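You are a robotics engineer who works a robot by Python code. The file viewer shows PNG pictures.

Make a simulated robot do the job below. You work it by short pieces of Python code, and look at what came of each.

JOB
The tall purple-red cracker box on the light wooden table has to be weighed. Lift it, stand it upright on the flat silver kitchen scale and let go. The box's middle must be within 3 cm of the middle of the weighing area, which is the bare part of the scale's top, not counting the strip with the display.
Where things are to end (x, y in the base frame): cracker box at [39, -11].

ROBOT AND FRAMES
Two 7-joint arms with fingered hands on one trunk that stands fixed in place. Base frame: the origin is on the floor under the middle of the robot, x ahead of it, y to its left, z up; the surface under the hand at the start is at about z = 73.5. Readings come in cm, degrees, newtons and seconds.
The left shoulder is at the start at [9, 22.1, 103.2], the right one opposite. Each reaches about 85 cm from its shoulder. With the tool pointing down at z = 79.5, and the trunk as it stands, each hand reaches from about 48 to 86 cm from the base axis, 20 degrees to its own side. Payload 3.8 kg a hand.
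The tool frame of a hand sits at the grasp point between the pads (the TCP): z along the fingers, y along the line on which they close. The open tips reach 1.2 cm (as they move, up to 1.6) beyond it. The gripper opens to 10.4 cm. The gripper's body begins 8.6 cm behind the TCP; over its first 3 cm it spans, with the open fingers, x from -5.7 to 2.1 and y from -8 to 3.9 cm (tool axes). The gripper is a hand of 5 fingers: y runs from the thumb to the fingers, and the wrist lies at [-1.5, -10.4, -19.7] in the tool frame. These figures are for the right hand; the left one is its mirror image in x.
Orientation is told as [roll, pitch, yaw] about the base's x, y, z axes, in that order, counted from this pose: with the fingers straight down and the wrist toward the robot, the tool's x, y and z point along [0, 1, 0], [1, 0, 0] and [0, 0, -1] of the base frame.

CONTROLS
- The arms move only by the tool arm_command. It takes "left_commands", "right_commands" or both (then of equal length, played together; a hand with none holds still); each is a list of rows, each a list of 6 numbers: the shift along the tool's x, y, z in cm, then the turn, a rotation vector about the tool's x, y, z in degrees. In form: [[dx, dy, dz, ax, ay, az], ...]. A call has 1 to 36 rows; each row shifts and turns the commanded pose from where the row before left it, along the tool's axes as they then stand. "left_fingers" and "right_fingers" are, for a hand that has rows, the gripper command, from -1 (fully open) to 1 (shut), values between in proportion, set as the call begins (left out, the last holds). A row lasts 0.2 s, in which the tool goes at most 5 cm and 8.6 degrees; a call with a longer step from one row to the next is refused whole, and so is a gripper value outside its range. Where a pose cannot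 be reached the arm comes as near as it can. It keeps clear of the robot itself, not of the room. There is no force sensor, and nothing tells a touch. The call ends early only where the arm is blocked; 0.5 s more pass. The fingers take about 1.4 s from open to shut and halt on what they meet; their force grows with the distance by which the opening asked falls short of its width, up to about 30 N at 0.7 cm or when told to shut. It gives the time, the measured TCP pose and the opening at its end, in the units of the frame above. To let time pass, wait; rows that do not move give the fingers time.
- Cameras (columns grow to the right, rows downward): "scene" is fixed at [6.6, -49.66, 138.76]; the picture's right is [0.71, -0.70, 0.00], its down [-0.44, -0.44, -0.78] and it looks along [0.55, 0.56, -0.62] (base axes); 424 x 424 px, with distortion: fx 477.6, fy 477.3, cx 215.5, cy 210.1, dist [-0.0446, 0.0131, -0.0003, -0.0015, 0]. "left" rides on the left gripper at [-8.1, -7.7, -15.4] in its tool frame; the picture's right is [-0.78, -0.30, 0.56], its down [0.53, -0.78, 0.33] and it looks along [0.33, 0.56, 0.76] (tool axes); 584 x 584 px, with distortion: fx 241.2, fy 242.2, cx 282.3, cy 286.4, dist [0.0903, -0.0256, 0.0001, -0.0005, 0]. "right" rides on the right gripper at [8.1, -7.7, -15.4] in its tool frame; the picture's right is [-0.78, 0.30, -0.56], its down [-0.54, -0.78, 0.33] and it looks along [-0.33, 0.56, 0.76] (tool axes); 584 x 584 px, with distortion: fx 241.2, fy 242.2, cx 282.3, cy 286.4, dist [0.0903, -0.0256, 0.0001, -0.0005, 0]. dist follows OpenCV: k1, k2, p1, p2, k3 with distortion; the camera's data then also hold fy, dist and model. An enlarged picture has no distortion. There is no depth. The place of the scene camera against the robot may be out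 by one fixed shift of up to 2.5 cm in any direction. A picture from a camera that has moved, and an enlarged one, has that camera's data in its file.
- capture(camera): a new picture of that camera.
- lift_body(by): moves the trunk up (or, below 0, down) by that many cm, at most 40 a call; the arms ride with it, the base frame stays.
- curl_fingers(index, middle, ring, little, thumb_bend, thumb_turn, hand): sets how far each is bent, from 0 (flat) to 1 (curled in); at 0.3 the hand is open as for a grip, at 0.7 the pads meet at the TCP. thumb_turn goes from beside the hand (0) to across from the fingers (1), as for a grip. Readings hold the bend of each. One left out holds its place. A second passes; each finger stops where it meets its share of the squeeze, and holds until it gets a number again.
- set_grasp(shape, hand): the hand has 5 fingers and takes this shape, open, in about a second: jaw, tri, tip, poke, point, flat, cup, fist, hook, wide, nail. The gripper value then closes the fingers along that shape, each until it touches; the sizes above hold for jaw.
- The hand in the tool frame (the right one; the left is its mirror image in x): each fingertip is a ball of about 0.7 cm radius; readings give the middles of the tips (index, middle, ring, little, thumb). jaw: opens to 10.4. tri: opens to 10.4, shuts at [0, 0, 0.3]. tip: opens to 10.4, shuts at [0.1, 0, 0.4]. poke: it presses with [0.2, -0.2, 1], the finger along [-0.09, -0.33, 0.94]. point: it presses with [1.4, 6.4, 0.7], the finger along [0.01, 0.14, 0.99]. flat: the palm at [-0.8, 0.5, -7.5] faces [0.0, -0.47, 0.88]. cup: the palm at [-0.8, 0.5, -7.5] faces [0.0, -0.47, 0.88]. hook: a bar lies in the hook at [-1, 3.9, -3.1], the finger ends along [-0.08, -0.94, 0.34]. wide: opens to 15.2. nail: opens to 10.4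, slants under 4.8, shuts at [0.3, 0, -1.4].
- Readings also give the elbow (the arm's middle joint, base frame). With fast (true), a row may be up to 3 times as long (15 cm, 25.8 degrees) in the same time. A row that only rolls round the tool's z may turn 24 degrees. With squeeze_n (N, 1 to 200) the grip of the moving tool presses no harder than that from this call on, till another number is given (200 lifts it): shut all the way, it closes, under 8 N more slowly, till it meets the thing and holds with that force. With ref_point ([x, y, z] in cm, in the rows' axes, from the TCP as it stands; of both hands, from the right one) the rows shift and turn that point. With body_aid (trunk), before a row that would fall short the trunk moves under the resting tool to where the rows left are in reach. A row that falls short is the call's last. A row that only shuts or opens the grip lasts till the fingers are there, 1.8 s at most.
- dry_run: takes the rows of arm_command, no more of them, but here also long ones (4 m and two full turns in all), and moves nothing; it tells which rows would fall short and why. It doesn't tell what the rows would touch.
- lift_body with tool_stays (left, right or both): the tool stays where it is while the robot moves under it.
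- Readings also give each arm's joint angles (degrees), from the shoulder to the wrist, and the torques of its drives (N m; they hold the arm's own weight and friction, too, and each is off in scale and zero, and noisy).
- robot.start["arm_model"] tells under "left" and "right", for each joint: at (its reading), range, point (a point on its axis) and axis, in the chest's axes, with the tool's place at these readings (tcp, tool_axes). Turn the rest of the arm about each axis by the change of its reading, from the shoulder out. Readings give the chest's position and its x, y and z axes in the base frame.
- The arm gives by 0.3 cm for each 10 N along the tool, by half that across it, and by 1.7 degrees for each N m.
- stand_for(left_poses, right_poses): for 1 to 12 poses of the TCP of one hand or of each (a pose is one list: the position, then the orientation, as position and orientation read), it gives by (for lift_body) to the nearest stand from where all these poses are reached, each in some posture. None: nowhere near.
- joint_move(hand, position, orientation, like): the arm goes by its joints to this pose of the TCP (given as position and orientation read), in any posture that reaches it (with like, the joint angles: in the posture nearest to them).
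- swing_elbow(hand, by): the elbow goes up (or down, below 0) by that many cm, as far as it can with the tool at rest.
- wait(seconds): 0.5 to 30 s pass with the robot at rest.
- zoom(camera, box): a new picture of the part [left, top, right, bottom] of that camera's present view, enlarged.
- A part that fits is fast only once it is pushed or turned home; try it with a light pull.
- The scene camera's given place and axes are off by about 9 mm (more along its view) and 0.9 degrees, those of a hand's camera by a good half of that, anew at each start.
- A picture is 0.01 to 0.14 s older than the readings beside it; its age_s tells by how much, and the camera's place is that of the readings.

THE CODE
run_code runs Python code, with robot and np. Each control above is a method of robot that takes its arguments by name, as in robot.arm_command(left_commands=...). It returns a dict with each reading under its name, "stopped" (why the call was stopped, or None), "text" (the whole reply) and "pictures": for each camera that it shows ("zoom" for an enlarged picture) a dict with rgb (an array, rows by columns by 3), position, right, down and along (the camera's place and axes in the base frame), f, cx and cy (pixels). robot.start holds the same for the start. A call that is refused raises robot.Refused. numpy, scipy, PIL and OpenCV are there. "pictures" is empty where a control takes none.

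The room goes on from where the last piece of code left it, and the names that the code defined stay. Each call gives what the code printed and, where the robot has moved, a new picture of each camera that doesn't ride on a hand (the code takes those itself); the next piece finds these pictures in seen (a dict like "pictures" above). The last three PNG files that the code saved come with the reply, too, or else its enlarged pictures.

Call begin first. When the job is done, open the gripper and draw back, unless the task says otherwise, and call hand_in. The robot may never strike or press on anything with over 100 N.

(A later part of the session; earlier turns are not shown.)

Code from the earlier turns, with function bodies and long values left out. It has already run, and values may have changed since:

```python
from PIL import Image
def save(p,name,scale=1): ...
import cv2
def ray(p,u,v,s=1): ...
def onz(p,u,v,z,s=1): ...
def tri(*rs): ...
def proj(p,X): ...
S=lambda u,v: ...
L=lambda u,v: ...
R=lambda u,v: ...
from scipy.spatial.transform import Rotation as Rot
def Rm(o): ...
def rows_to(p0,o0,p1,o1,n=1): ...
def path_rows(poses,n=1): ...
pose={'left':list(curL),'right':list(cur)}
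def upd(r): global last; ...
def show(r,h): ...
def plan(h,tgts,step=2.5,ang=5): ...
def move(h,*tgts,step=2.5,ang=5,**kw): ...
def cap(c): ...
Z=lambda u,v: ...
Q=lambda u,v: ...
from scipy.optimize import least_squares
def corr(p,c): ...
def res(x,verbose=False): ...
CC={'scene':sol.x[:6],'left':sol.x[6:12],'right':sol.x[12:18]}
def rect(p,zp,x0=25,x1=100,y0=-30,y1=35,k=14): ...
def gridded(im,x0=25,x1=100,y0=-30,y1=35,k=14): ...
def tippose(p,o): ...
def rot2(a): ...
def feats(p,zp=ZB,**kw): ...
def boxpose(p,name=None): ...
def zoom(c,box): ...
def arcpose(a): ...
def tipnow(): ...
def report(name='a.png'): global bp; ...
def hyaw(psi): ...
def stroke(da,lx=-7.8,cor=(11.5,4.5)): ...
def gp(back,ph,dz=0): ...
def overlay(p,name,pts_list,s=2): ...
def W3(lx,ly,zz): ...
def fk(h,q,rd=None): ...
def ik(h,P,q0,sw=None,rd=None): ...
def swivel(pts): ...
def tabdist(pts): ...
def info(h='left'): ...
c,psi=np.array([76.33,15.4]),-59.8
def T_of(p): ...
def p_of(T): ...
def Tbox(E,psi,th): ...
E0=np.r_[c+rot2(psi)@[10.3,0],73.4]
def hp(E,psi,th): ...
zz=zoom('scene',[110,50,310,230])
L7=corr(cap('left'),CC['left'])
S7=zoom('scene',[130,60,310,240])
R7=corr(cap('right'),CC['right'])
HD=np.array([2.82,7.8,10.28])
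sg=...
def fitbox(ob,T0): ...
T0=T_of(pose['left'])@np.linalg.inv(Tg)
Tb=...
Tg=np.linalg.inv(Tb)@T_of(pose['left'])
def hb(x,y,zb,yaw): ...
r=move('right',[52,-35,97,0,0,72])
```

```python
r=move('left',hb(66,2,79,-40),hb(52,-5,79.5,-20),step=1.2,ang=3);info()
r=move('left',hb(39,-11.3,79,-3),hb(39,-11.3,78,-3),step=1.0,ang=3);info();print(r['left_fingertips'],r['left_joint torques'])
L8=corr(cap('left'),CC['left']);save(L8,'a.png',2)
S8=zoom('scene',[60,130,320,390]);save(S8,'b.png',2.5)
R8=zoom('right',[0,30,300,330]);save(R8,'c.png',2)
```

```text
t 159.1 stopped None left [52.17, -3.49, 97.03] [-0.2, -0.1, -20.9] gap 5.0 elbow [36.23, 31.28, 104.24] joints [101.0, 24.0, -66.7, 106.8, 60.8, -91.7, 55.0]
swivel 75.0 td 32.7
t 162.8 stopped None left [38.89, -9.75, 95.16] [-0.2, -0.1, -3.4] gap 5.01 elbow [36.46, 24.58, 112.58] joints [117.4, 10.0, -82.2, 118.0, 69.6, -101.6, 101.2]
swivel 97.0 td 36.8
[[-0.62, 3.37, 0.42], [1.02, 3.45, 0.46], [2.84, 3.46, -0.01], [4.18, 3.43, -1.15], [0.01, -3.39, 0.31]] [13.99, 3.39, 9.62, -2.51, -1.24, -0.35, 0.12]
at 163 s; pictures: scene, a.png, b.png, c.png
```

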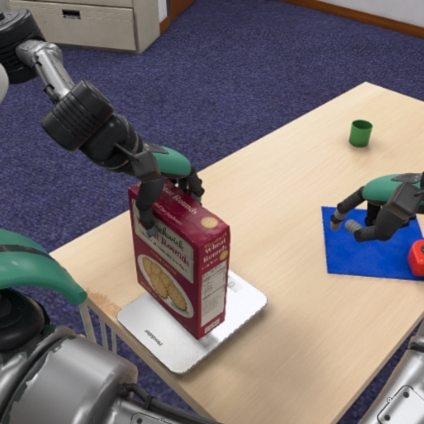

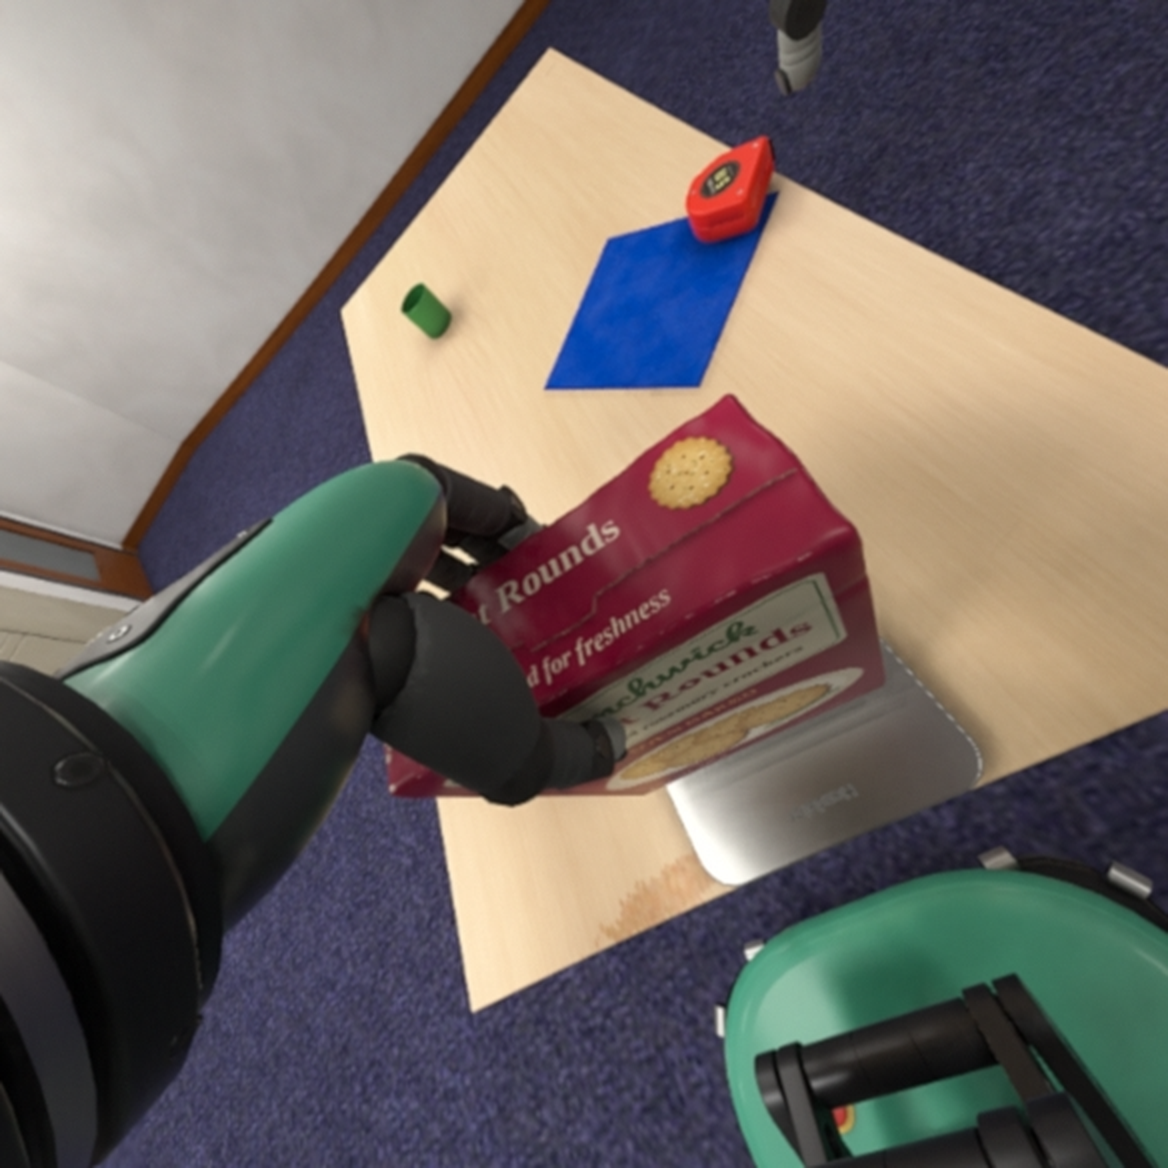

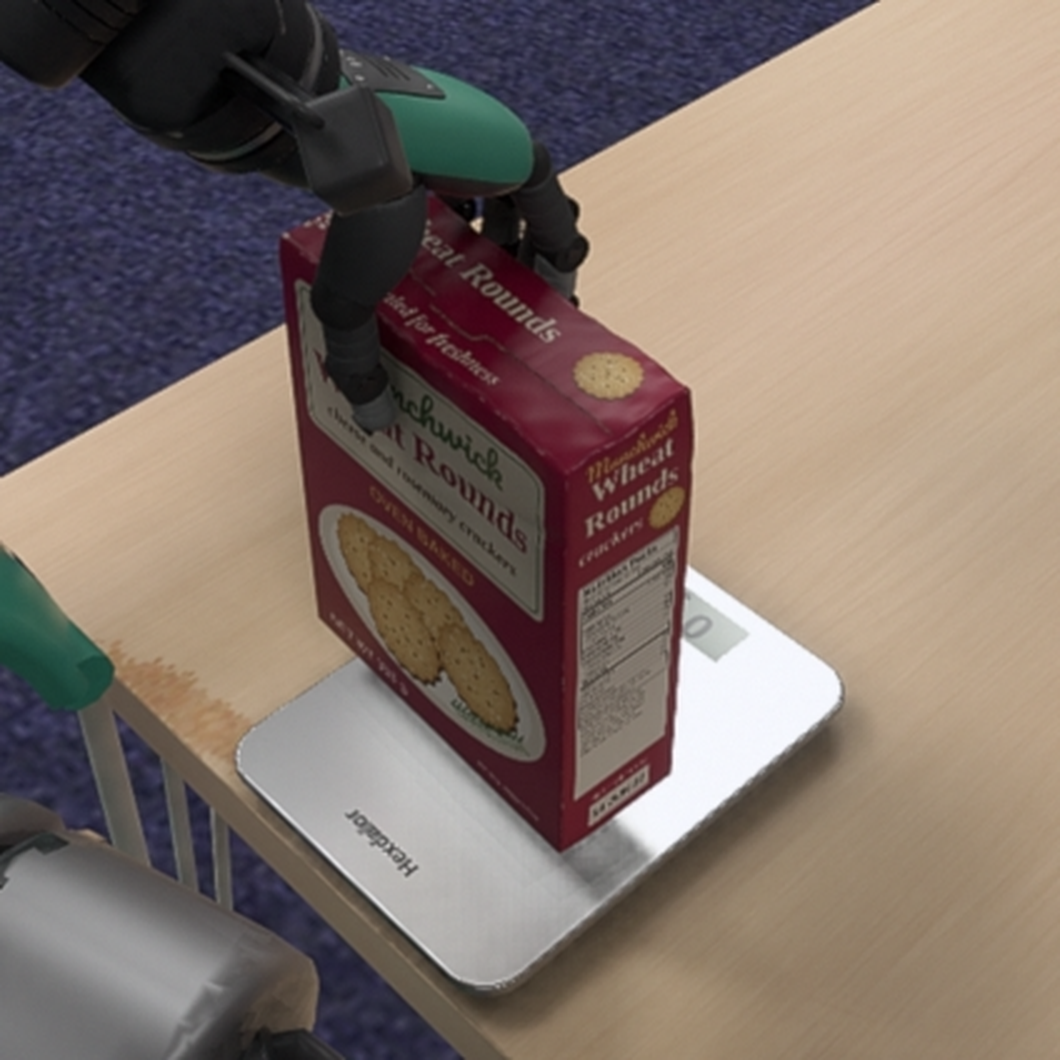

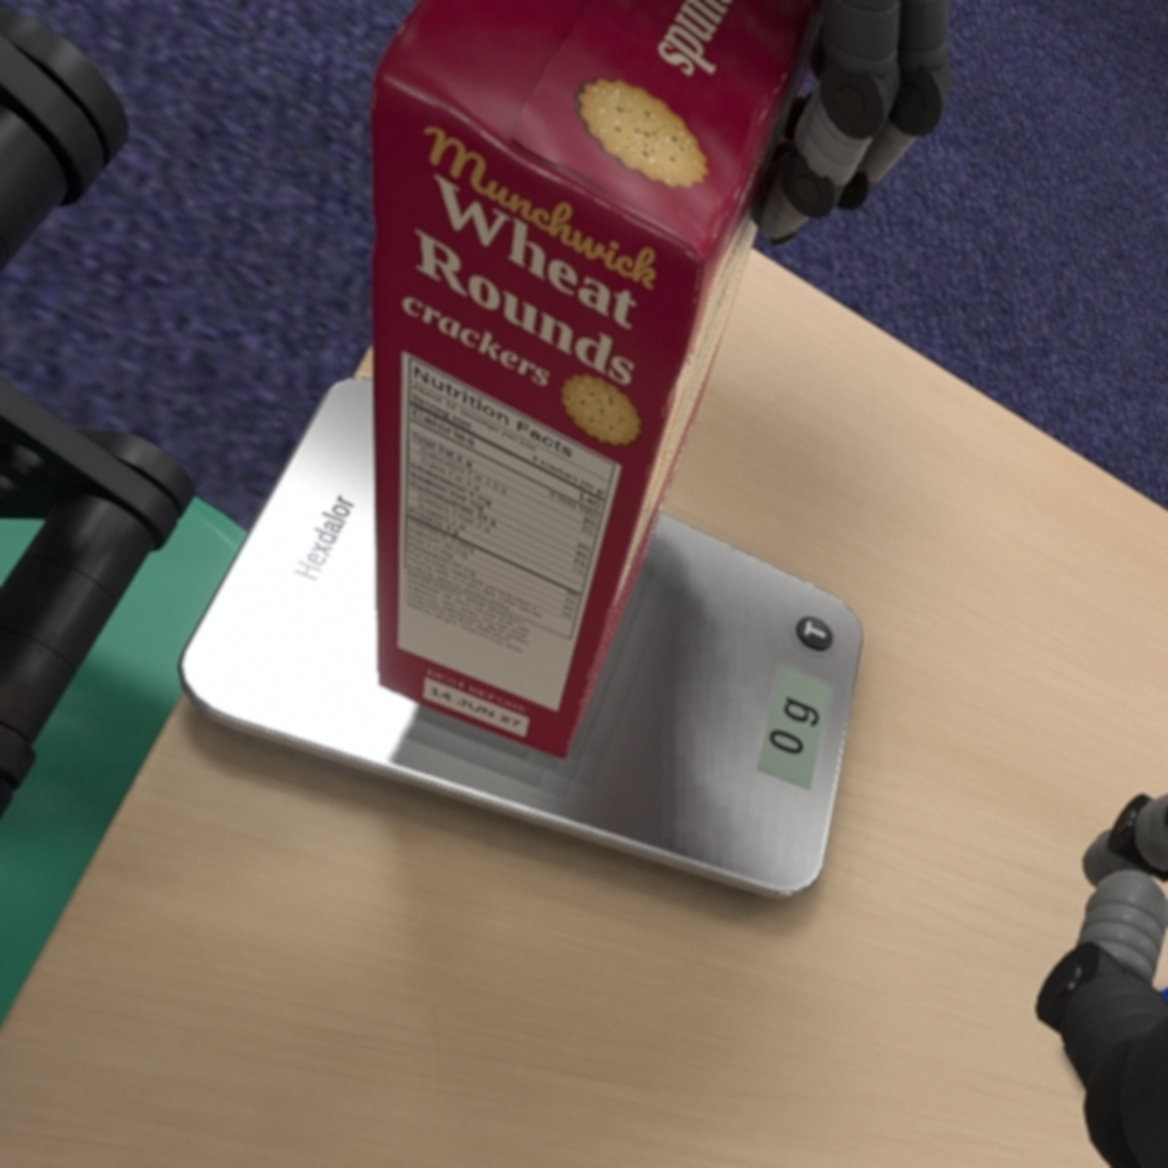

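```python
T0=T_of(pose['left'])@np.linalg.inv(Tg);print(T0[:3,3].round(2),Rot.from_matrix(T0[:3,:3]).as_euler('xyz',degrees=True).round(1))
Tb=fitbox([(L8,2,{'FTR':(858,530),'BTR':(731,393),'FBR':(886,685),'FTL':(392,797),'FBL':(648,795)}),
 (S8,2.5,{'FTR':(563,474),'BTR':(691,390),'FBR':(560,853),'BBR':(671,778),'FTL':(279,235),'FBL':(318,617)}),
 (R8,2,{'FTR':(374,76),'BTR':(706,258),'FBR':(378,685),'BBR':(566,758)})],T0)
Tg=np.linalg.inv(Tb)@T_of(pose['left'])
print([onz(R8,*uv,75.0,2).round(2) for uv in [(758,771),(780,665),(830,682),(810,789)]])
r=move('left',hb(39,-11.4,77.5,-2),hb(39,-11.4,75.8,-2),step=0.4,ang=1)
R9=zoom('right',[20,150,250,300]);save(R9,'c.png',2)
S9=zoom('scene',[100,240,290,390]);save(S9,'b.png',2)
```

```text
[ 39.08 -11.32  87.98] [-0.   0.1 -2.7]
centre [ 38.86 -10.93  87.86] rpy [ 2.   0.  -2.1] res [0.12 0.02 0.15 0.14 0.18 0.18 0.13 0.07 0.22 0.14 0.18 0.26 0.21 0.06
 0.28]
[array([ 48.68, -14.51,  75.  ]), array([48.63, -8.57, 75.  ]), array([50.98, -8.32, 75.  ]), array([ 50.99, -14.44,  75.  ])]
t 164.9 stopped None left [39.06, -9.9, 93.45] [-2.5, -0.4, -3.4] gap 5.04 elbow [36.61, 25.14, 113.11] joints [118.1, 11.5, -86.3, 119.8, 68.2, -96.3, 104.2]
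at 165 s; pictures: scene, c.png, b.png
```

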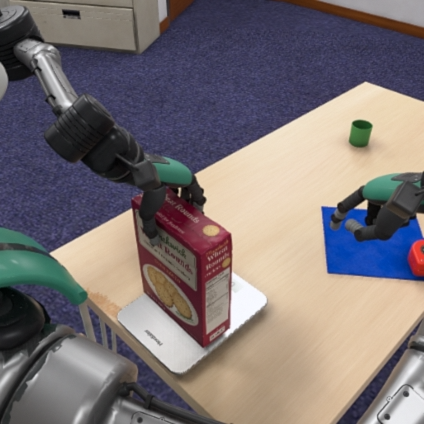

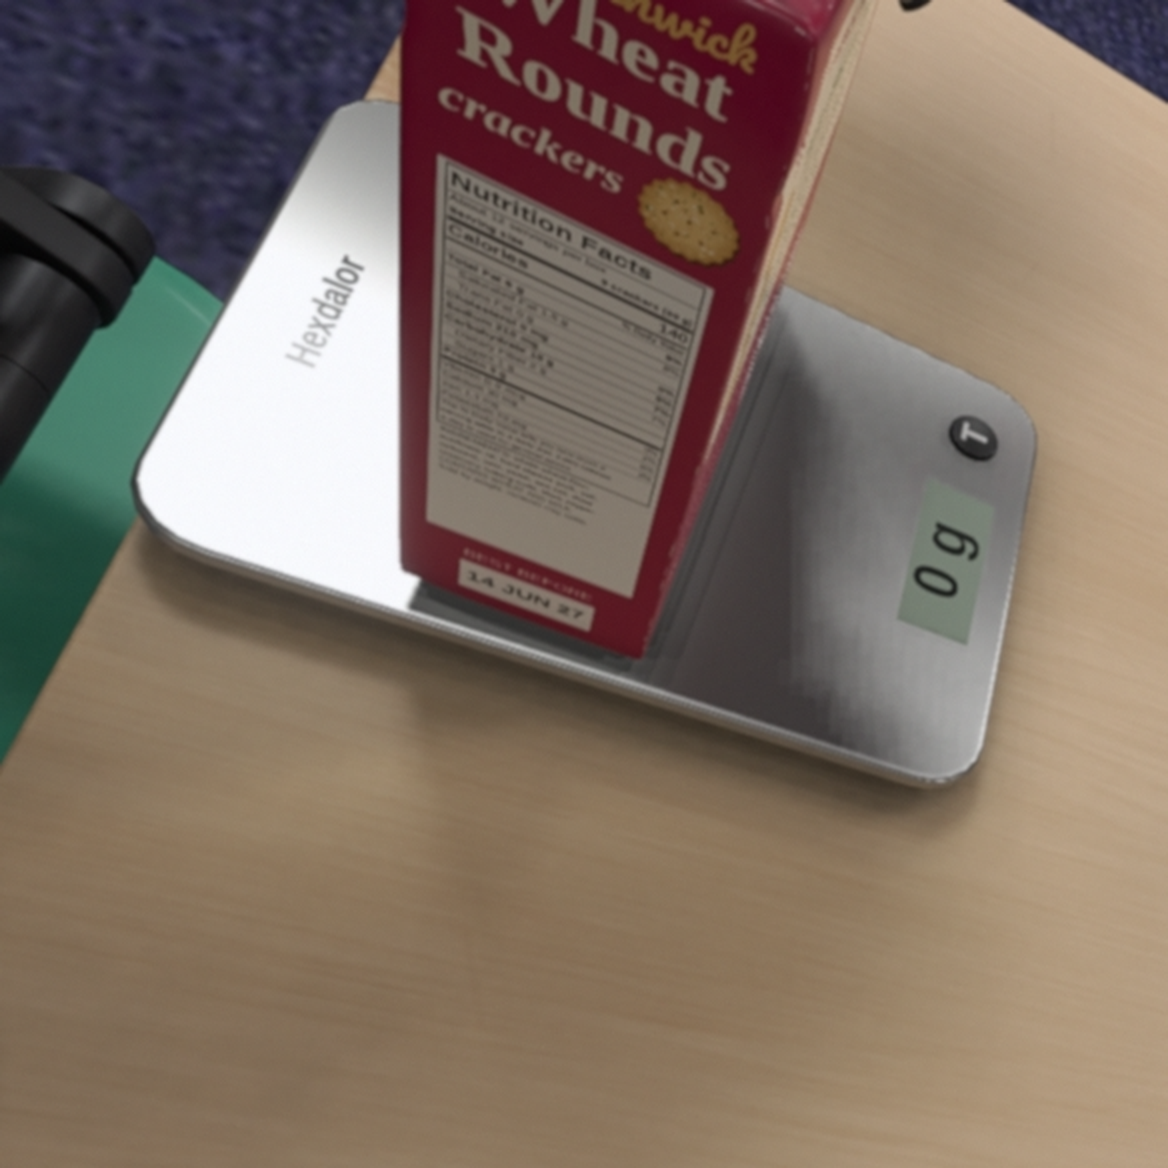

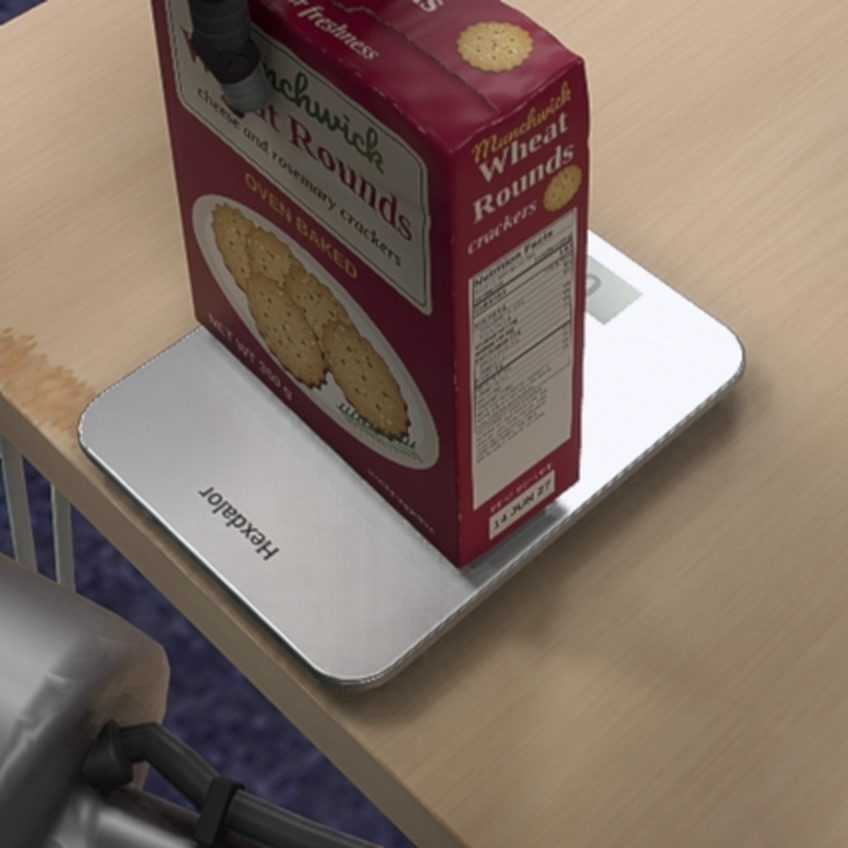

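```python
def disp():
    p=zoom('right',[150,190,230,270]);im,f=rect(p,75.0,x0=48.3,x1=51.3,y0=-15,y1=-8,k=40)
    return np.ascontiguousarray(im[::-1,::-1])
def norm(a):
    g=cv2.GaussianBlur(cv2.cvtColor(a,cv2.COLOR_RGB2GRAY).astype('f4'),(0,0),2)[20:-20,30:-30];return g/np.median(g)
d0=disp();ims=[d0]
for dz in (0.5,0.2,0.2,0.2,0.2,0.2):
    v=Rm(pose['left'][3:]).T@[0,0,-dz]
    r=robot.arm_command(left_commands=[[float(x)/2 for x in v]+[0,0,0]]*2+[[0]*6]*2);upd(r)
    d=disp();ims.append(d);dd=np.abs(norm(d)-norm(d0)).mean()
    print(r['left_position'],r['left_joint torques'],round(float(dd),3))
    if dd>0.04: break
Image.fromarray(np.vstack(ims)).save('a.png')
save(zoom('right',[20,150,250,300]),'c.png',1.5)
```

```text
[39.36, -9.83, 93.09] [13.47, 2.98, 9.45, -2.47, -1.32, -0.18, 0.17] 0.003
[39.09, -9.96, 92.8] [13.47, 2.46, 9.37, -2.5, -1.34, -0.19, 0.11] 0.004
[39.21, -9.88, 92.67] [13.78, 3.54, 9.59, -2.3, -1.32, -0.21, 0.15] 0.206
at 168 s; pictures: scene, a.png, c.png
```

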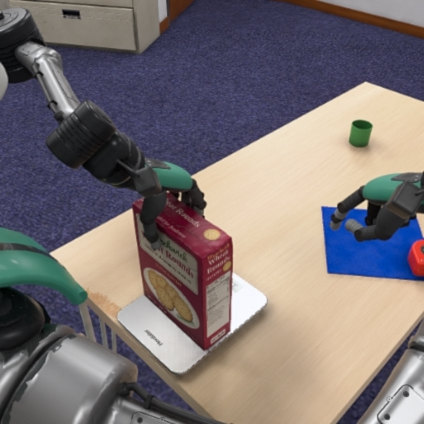

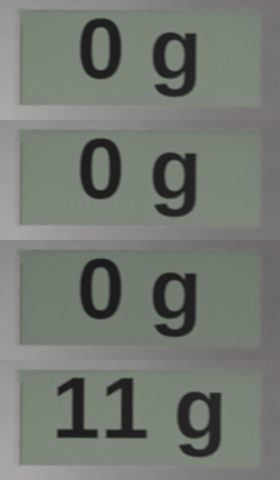

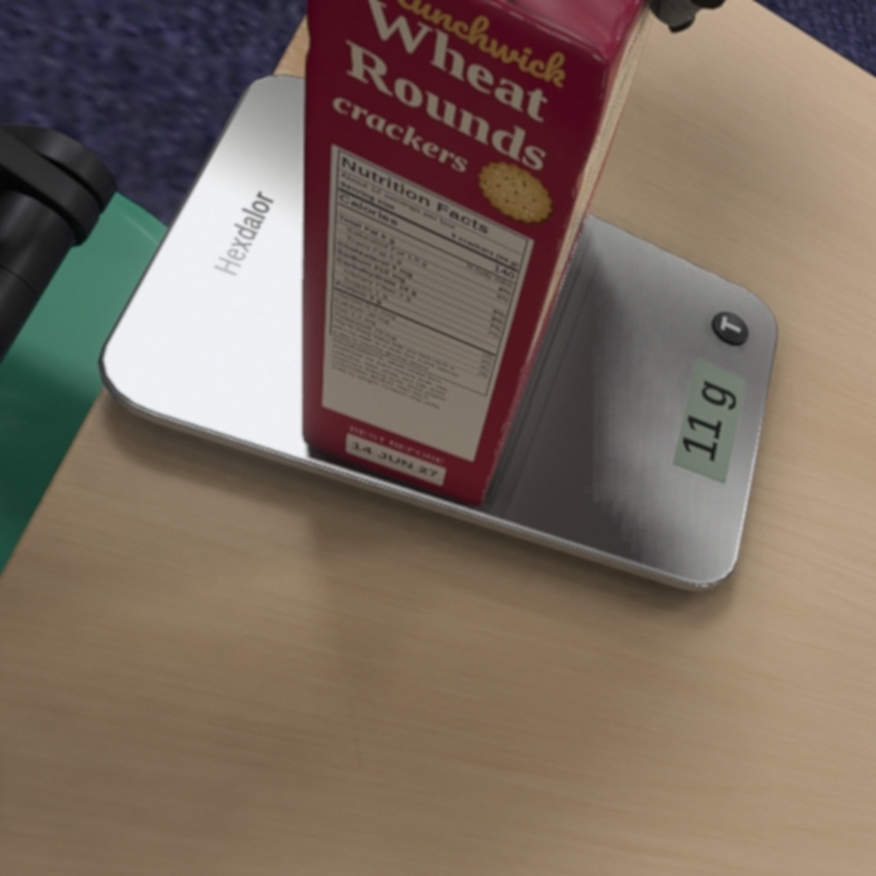

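```python
ims=[]
for dz in (0.1,0.1):
    v=Rm(pose['left'][3:]).T@[0,0,-dz]
    r=robot.arm_command(left_commands=[[float(x)/2 for x in v]+[0,0,0]]*2+[[0]*6]*2);upd(r)
    ims.append(disp());print(r['left_position'],r['left_joint torques'])
Image.fromarray(np.vstack(ims)).save('a.png')
save(zoom('scene',[100,240,290,390]),'b.png',2)
```

```text
[39.12, -10.06, 92.74] [13.2, 2.45, 9.01, -2.21, -1.12, -0.07, 0.16]
[39.16, -10.06, 92.71] [12.26, 2.3, 8.0, -1.78, -0.8, -0.05, 0.15]
at 169 s; pictures: scene, a.png, b.png
```

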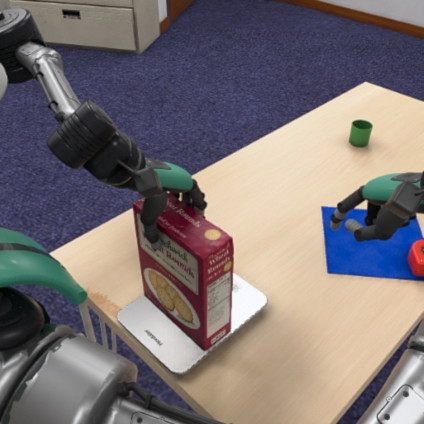

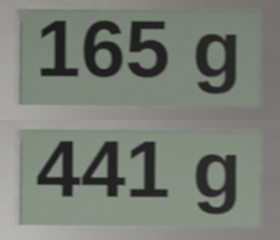

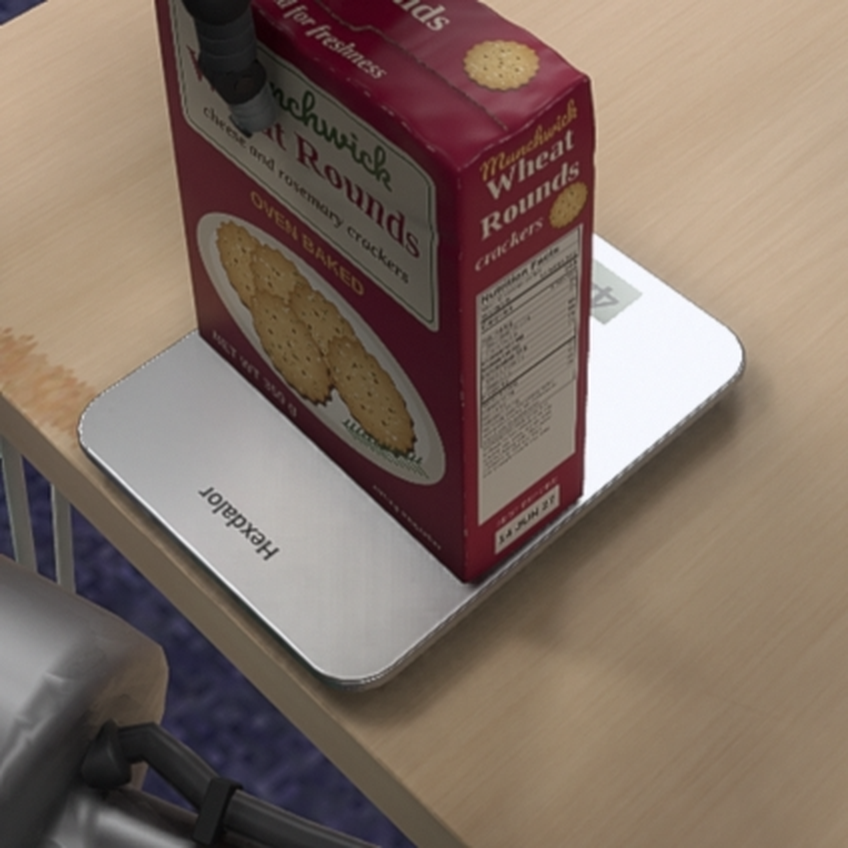

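```python
ims=[]
r=robot.arm_command(left_commands=[[0]*6]*3,left_fingers=1,squeeze_n=5);upd(r);ims.append(disp());print(r['left_finger_gap'])
r=robot.arm_command(left_commands=[[0]*6]*4,left_fingers=-0.3);upd(r);ims.append(disp());print(r['left_finger_gap'])
r=robot.arm_command(left_commands=[[0]*6]*4,left_fingers=-1);upd(r);ims.append(disp());show(r,'left');print(r['left_fingertips'])
Image.fromarray(np.vstack(ims)).save('a.png')
save(zoom('scene',[60,130,320,390]),'b.png',2)
save(cap('left'),'c.png',1.5)
```

```text
5.46
6.84
t 178.0 stopped None left [39.16, -9.99, 92.49] [-2.4, -0.4, -3.4] gap 9.68 elbow [36.58, 24.91, 112.31] joints [117.2, 11.4, -87.5, 120.1, 66.7, -95.8, 104.9]
[[-0.64, 5.67, 0.29], [1.11, 5.89, 0.46], [2.77, 6.03, -0.01], [4.23, 5.63, -1.86], [0.0, -5.92, 0.05]]
at 179 s; pictures: scene, a.png, b.png, c.png
```

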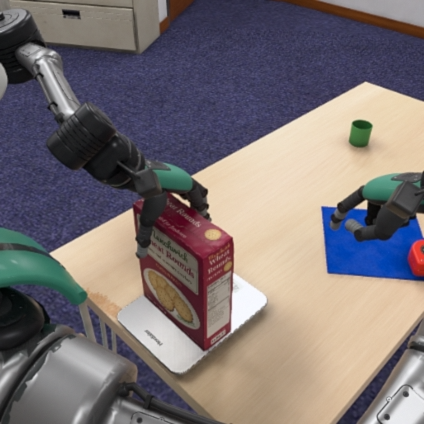

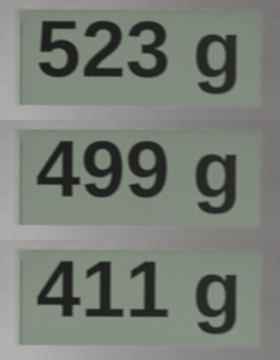

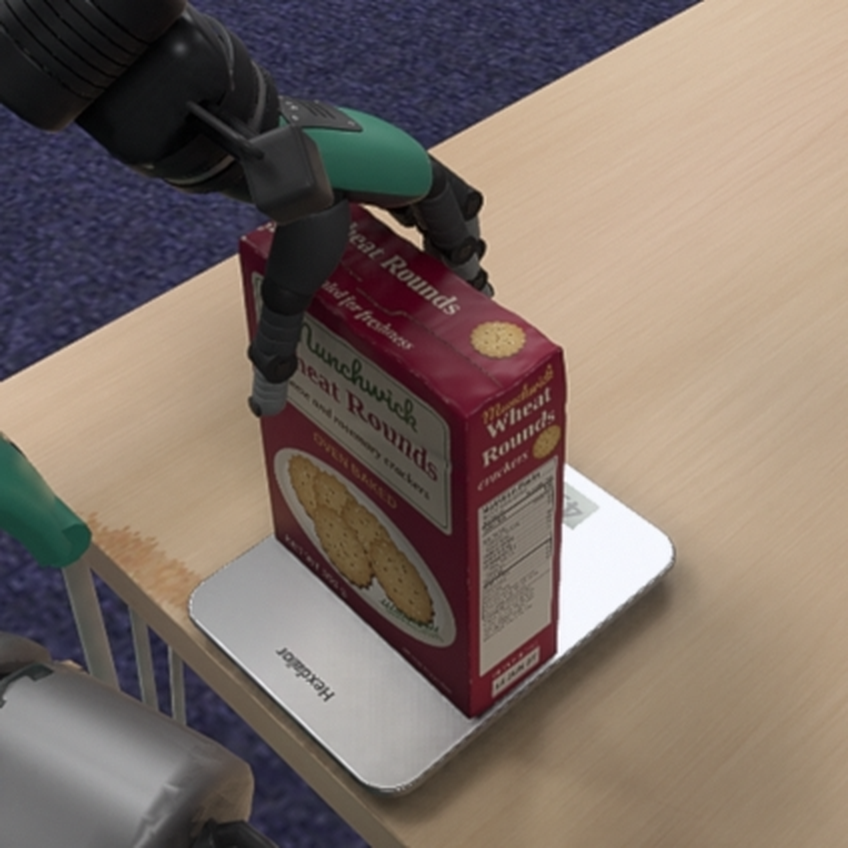

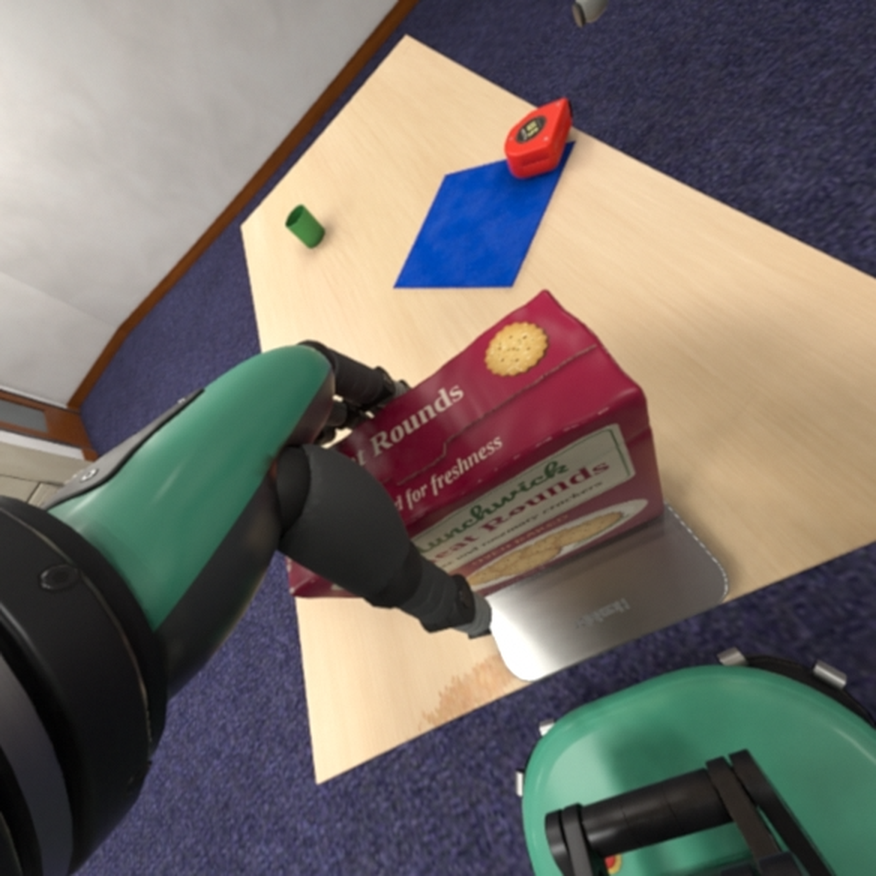

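```python
p=list(pose['left'])
r=move('left',[p[0],p[1],102.5]+p[3:],step=0.8)
if r and not r['stopped']:
    r=move('left',[44,3,104,0,0,-10],[52,20,102,0,0,-15],step=1.8)
r=robot.set_grasp(shape='jaw',hand='right');upd(r)
r=robot.wait(seconds=3);upd(r)
Image.fromarray(disp()).save('a.png')
S10=zoom('scene',[60,130,320,390]);save(S10,'b.png',2.5)
R10=zoom('right',[0,30,300,330]);save(R10,'c.png',2)
```

```text
t 184.2 stopped None left [39.12, -10.04, 102.61] [-2.4, -0.4, -3.4] gap 9.68 elbow [34.43, 25.39, 118.52] joints [131.1, 11.9, -79.9, 112.6, 82.3, -97.2, 97.8]
t 188.7 stopped None left [52.0, 20.05, 102.02] [0.4, 0.2, -14.8] gap 9.68 elbow [22.88, 47.43, 109.1] joints [118.2, 65.1, -75.5, 116.3, 84.3, -82.0, 37.5]
at 194 s; pictures: scene, a.png, b.png, c.png
```

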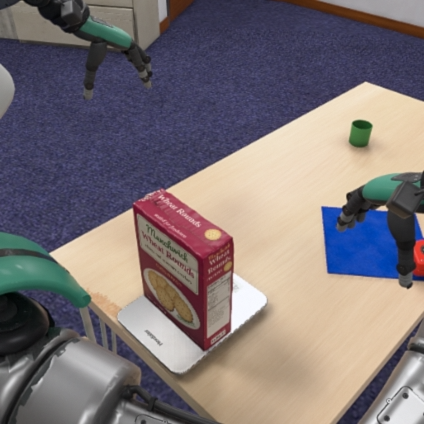

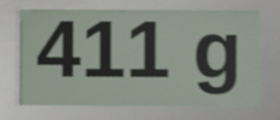

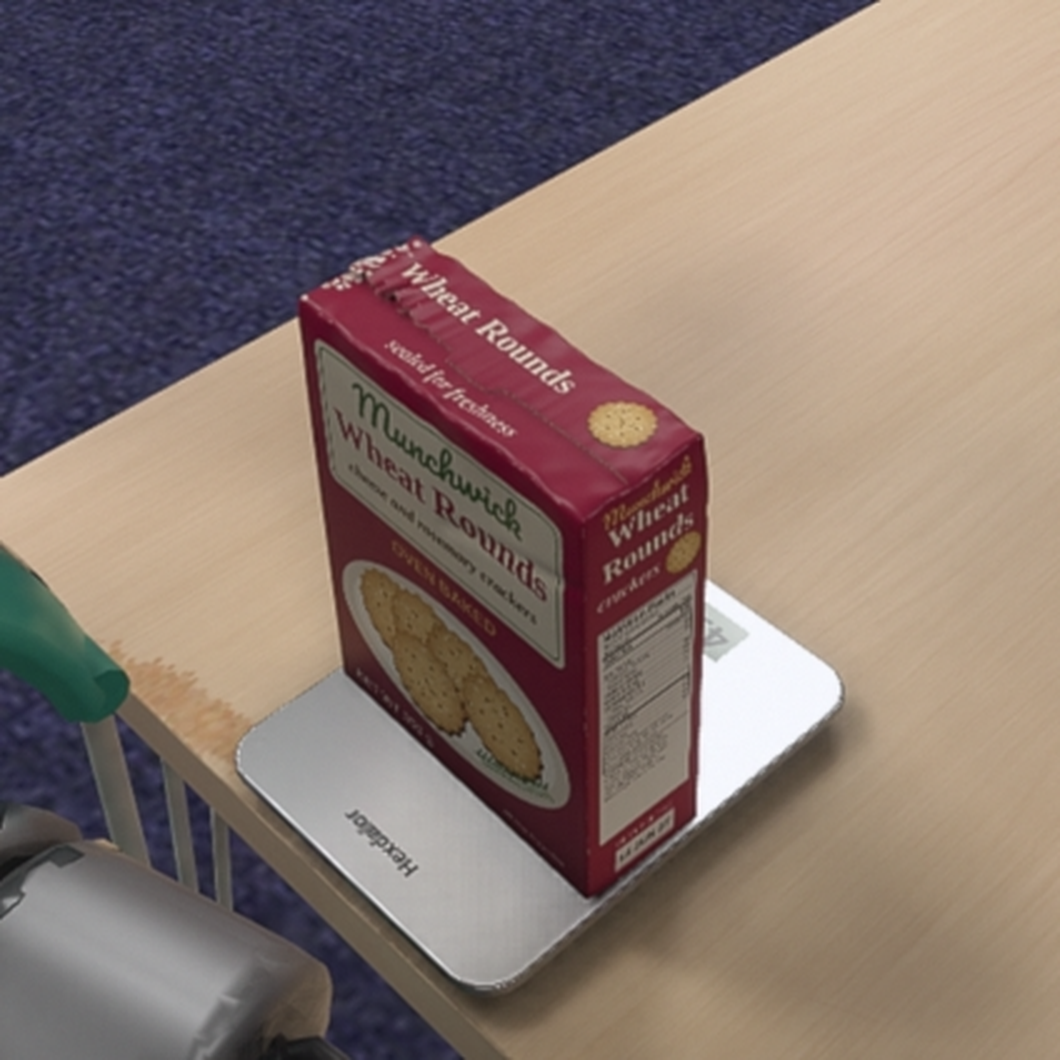

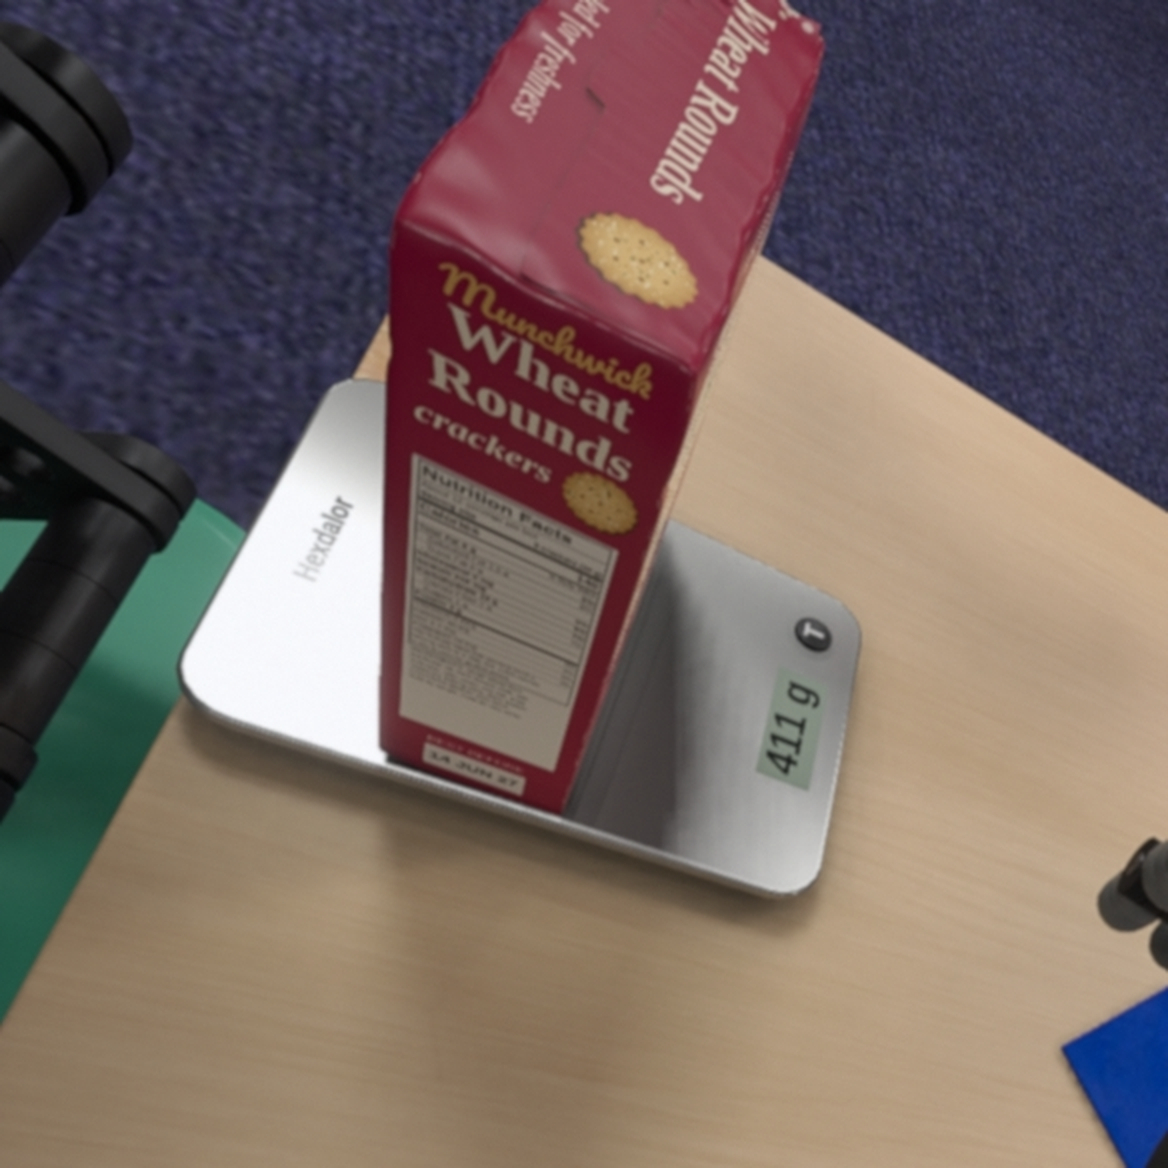

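```python
T0=np.eye(4);T0[:3,3]=[39,-11,85.3]
Tf=fitbox([(S10,2.5,{'FTR':(583,518),'BTR':(705,436),'FBR':(586,899),'BBR':(695,819),'FTL':(298,298),'FBL':(343,671),'BTL':(421,237)}),
 (R10,2,{'FTR':(395,218),'BTR':(698,372),'FBR':(381,750),'BBR':(562,814)})],T0)
near=onz(S10,355,888,75,2.5);right=onz(S10,680,848,75,2.5);left=onz(S10,300,695,75,2.5)
mid=np.array([(near[0]+48.0)/2,(right[1]+left[1])/2])
print('area middle',mid.round(1),'offset',np.linalg.norm(Tf[:2,3]-mid).round(2),'from [39,-11]',np.linalg.norm(Tf[:2,3]-[39,-11]).round(2))
```

```text
centre [ 39.28 -11.5   85.32] rpy [ 0.   0.1 -1.8] res [0.03 0.08 0.1  0.21 0.02 0.14 0.07 0.14 0.21 0.06 0.21]
area middle [ 39.  -11.7] offset 0.29 from [39,-11] 0.57
at 194 s; pictures: none, as the robot has not moved
```

Request:
hand_in()

```text
Handed in.
```

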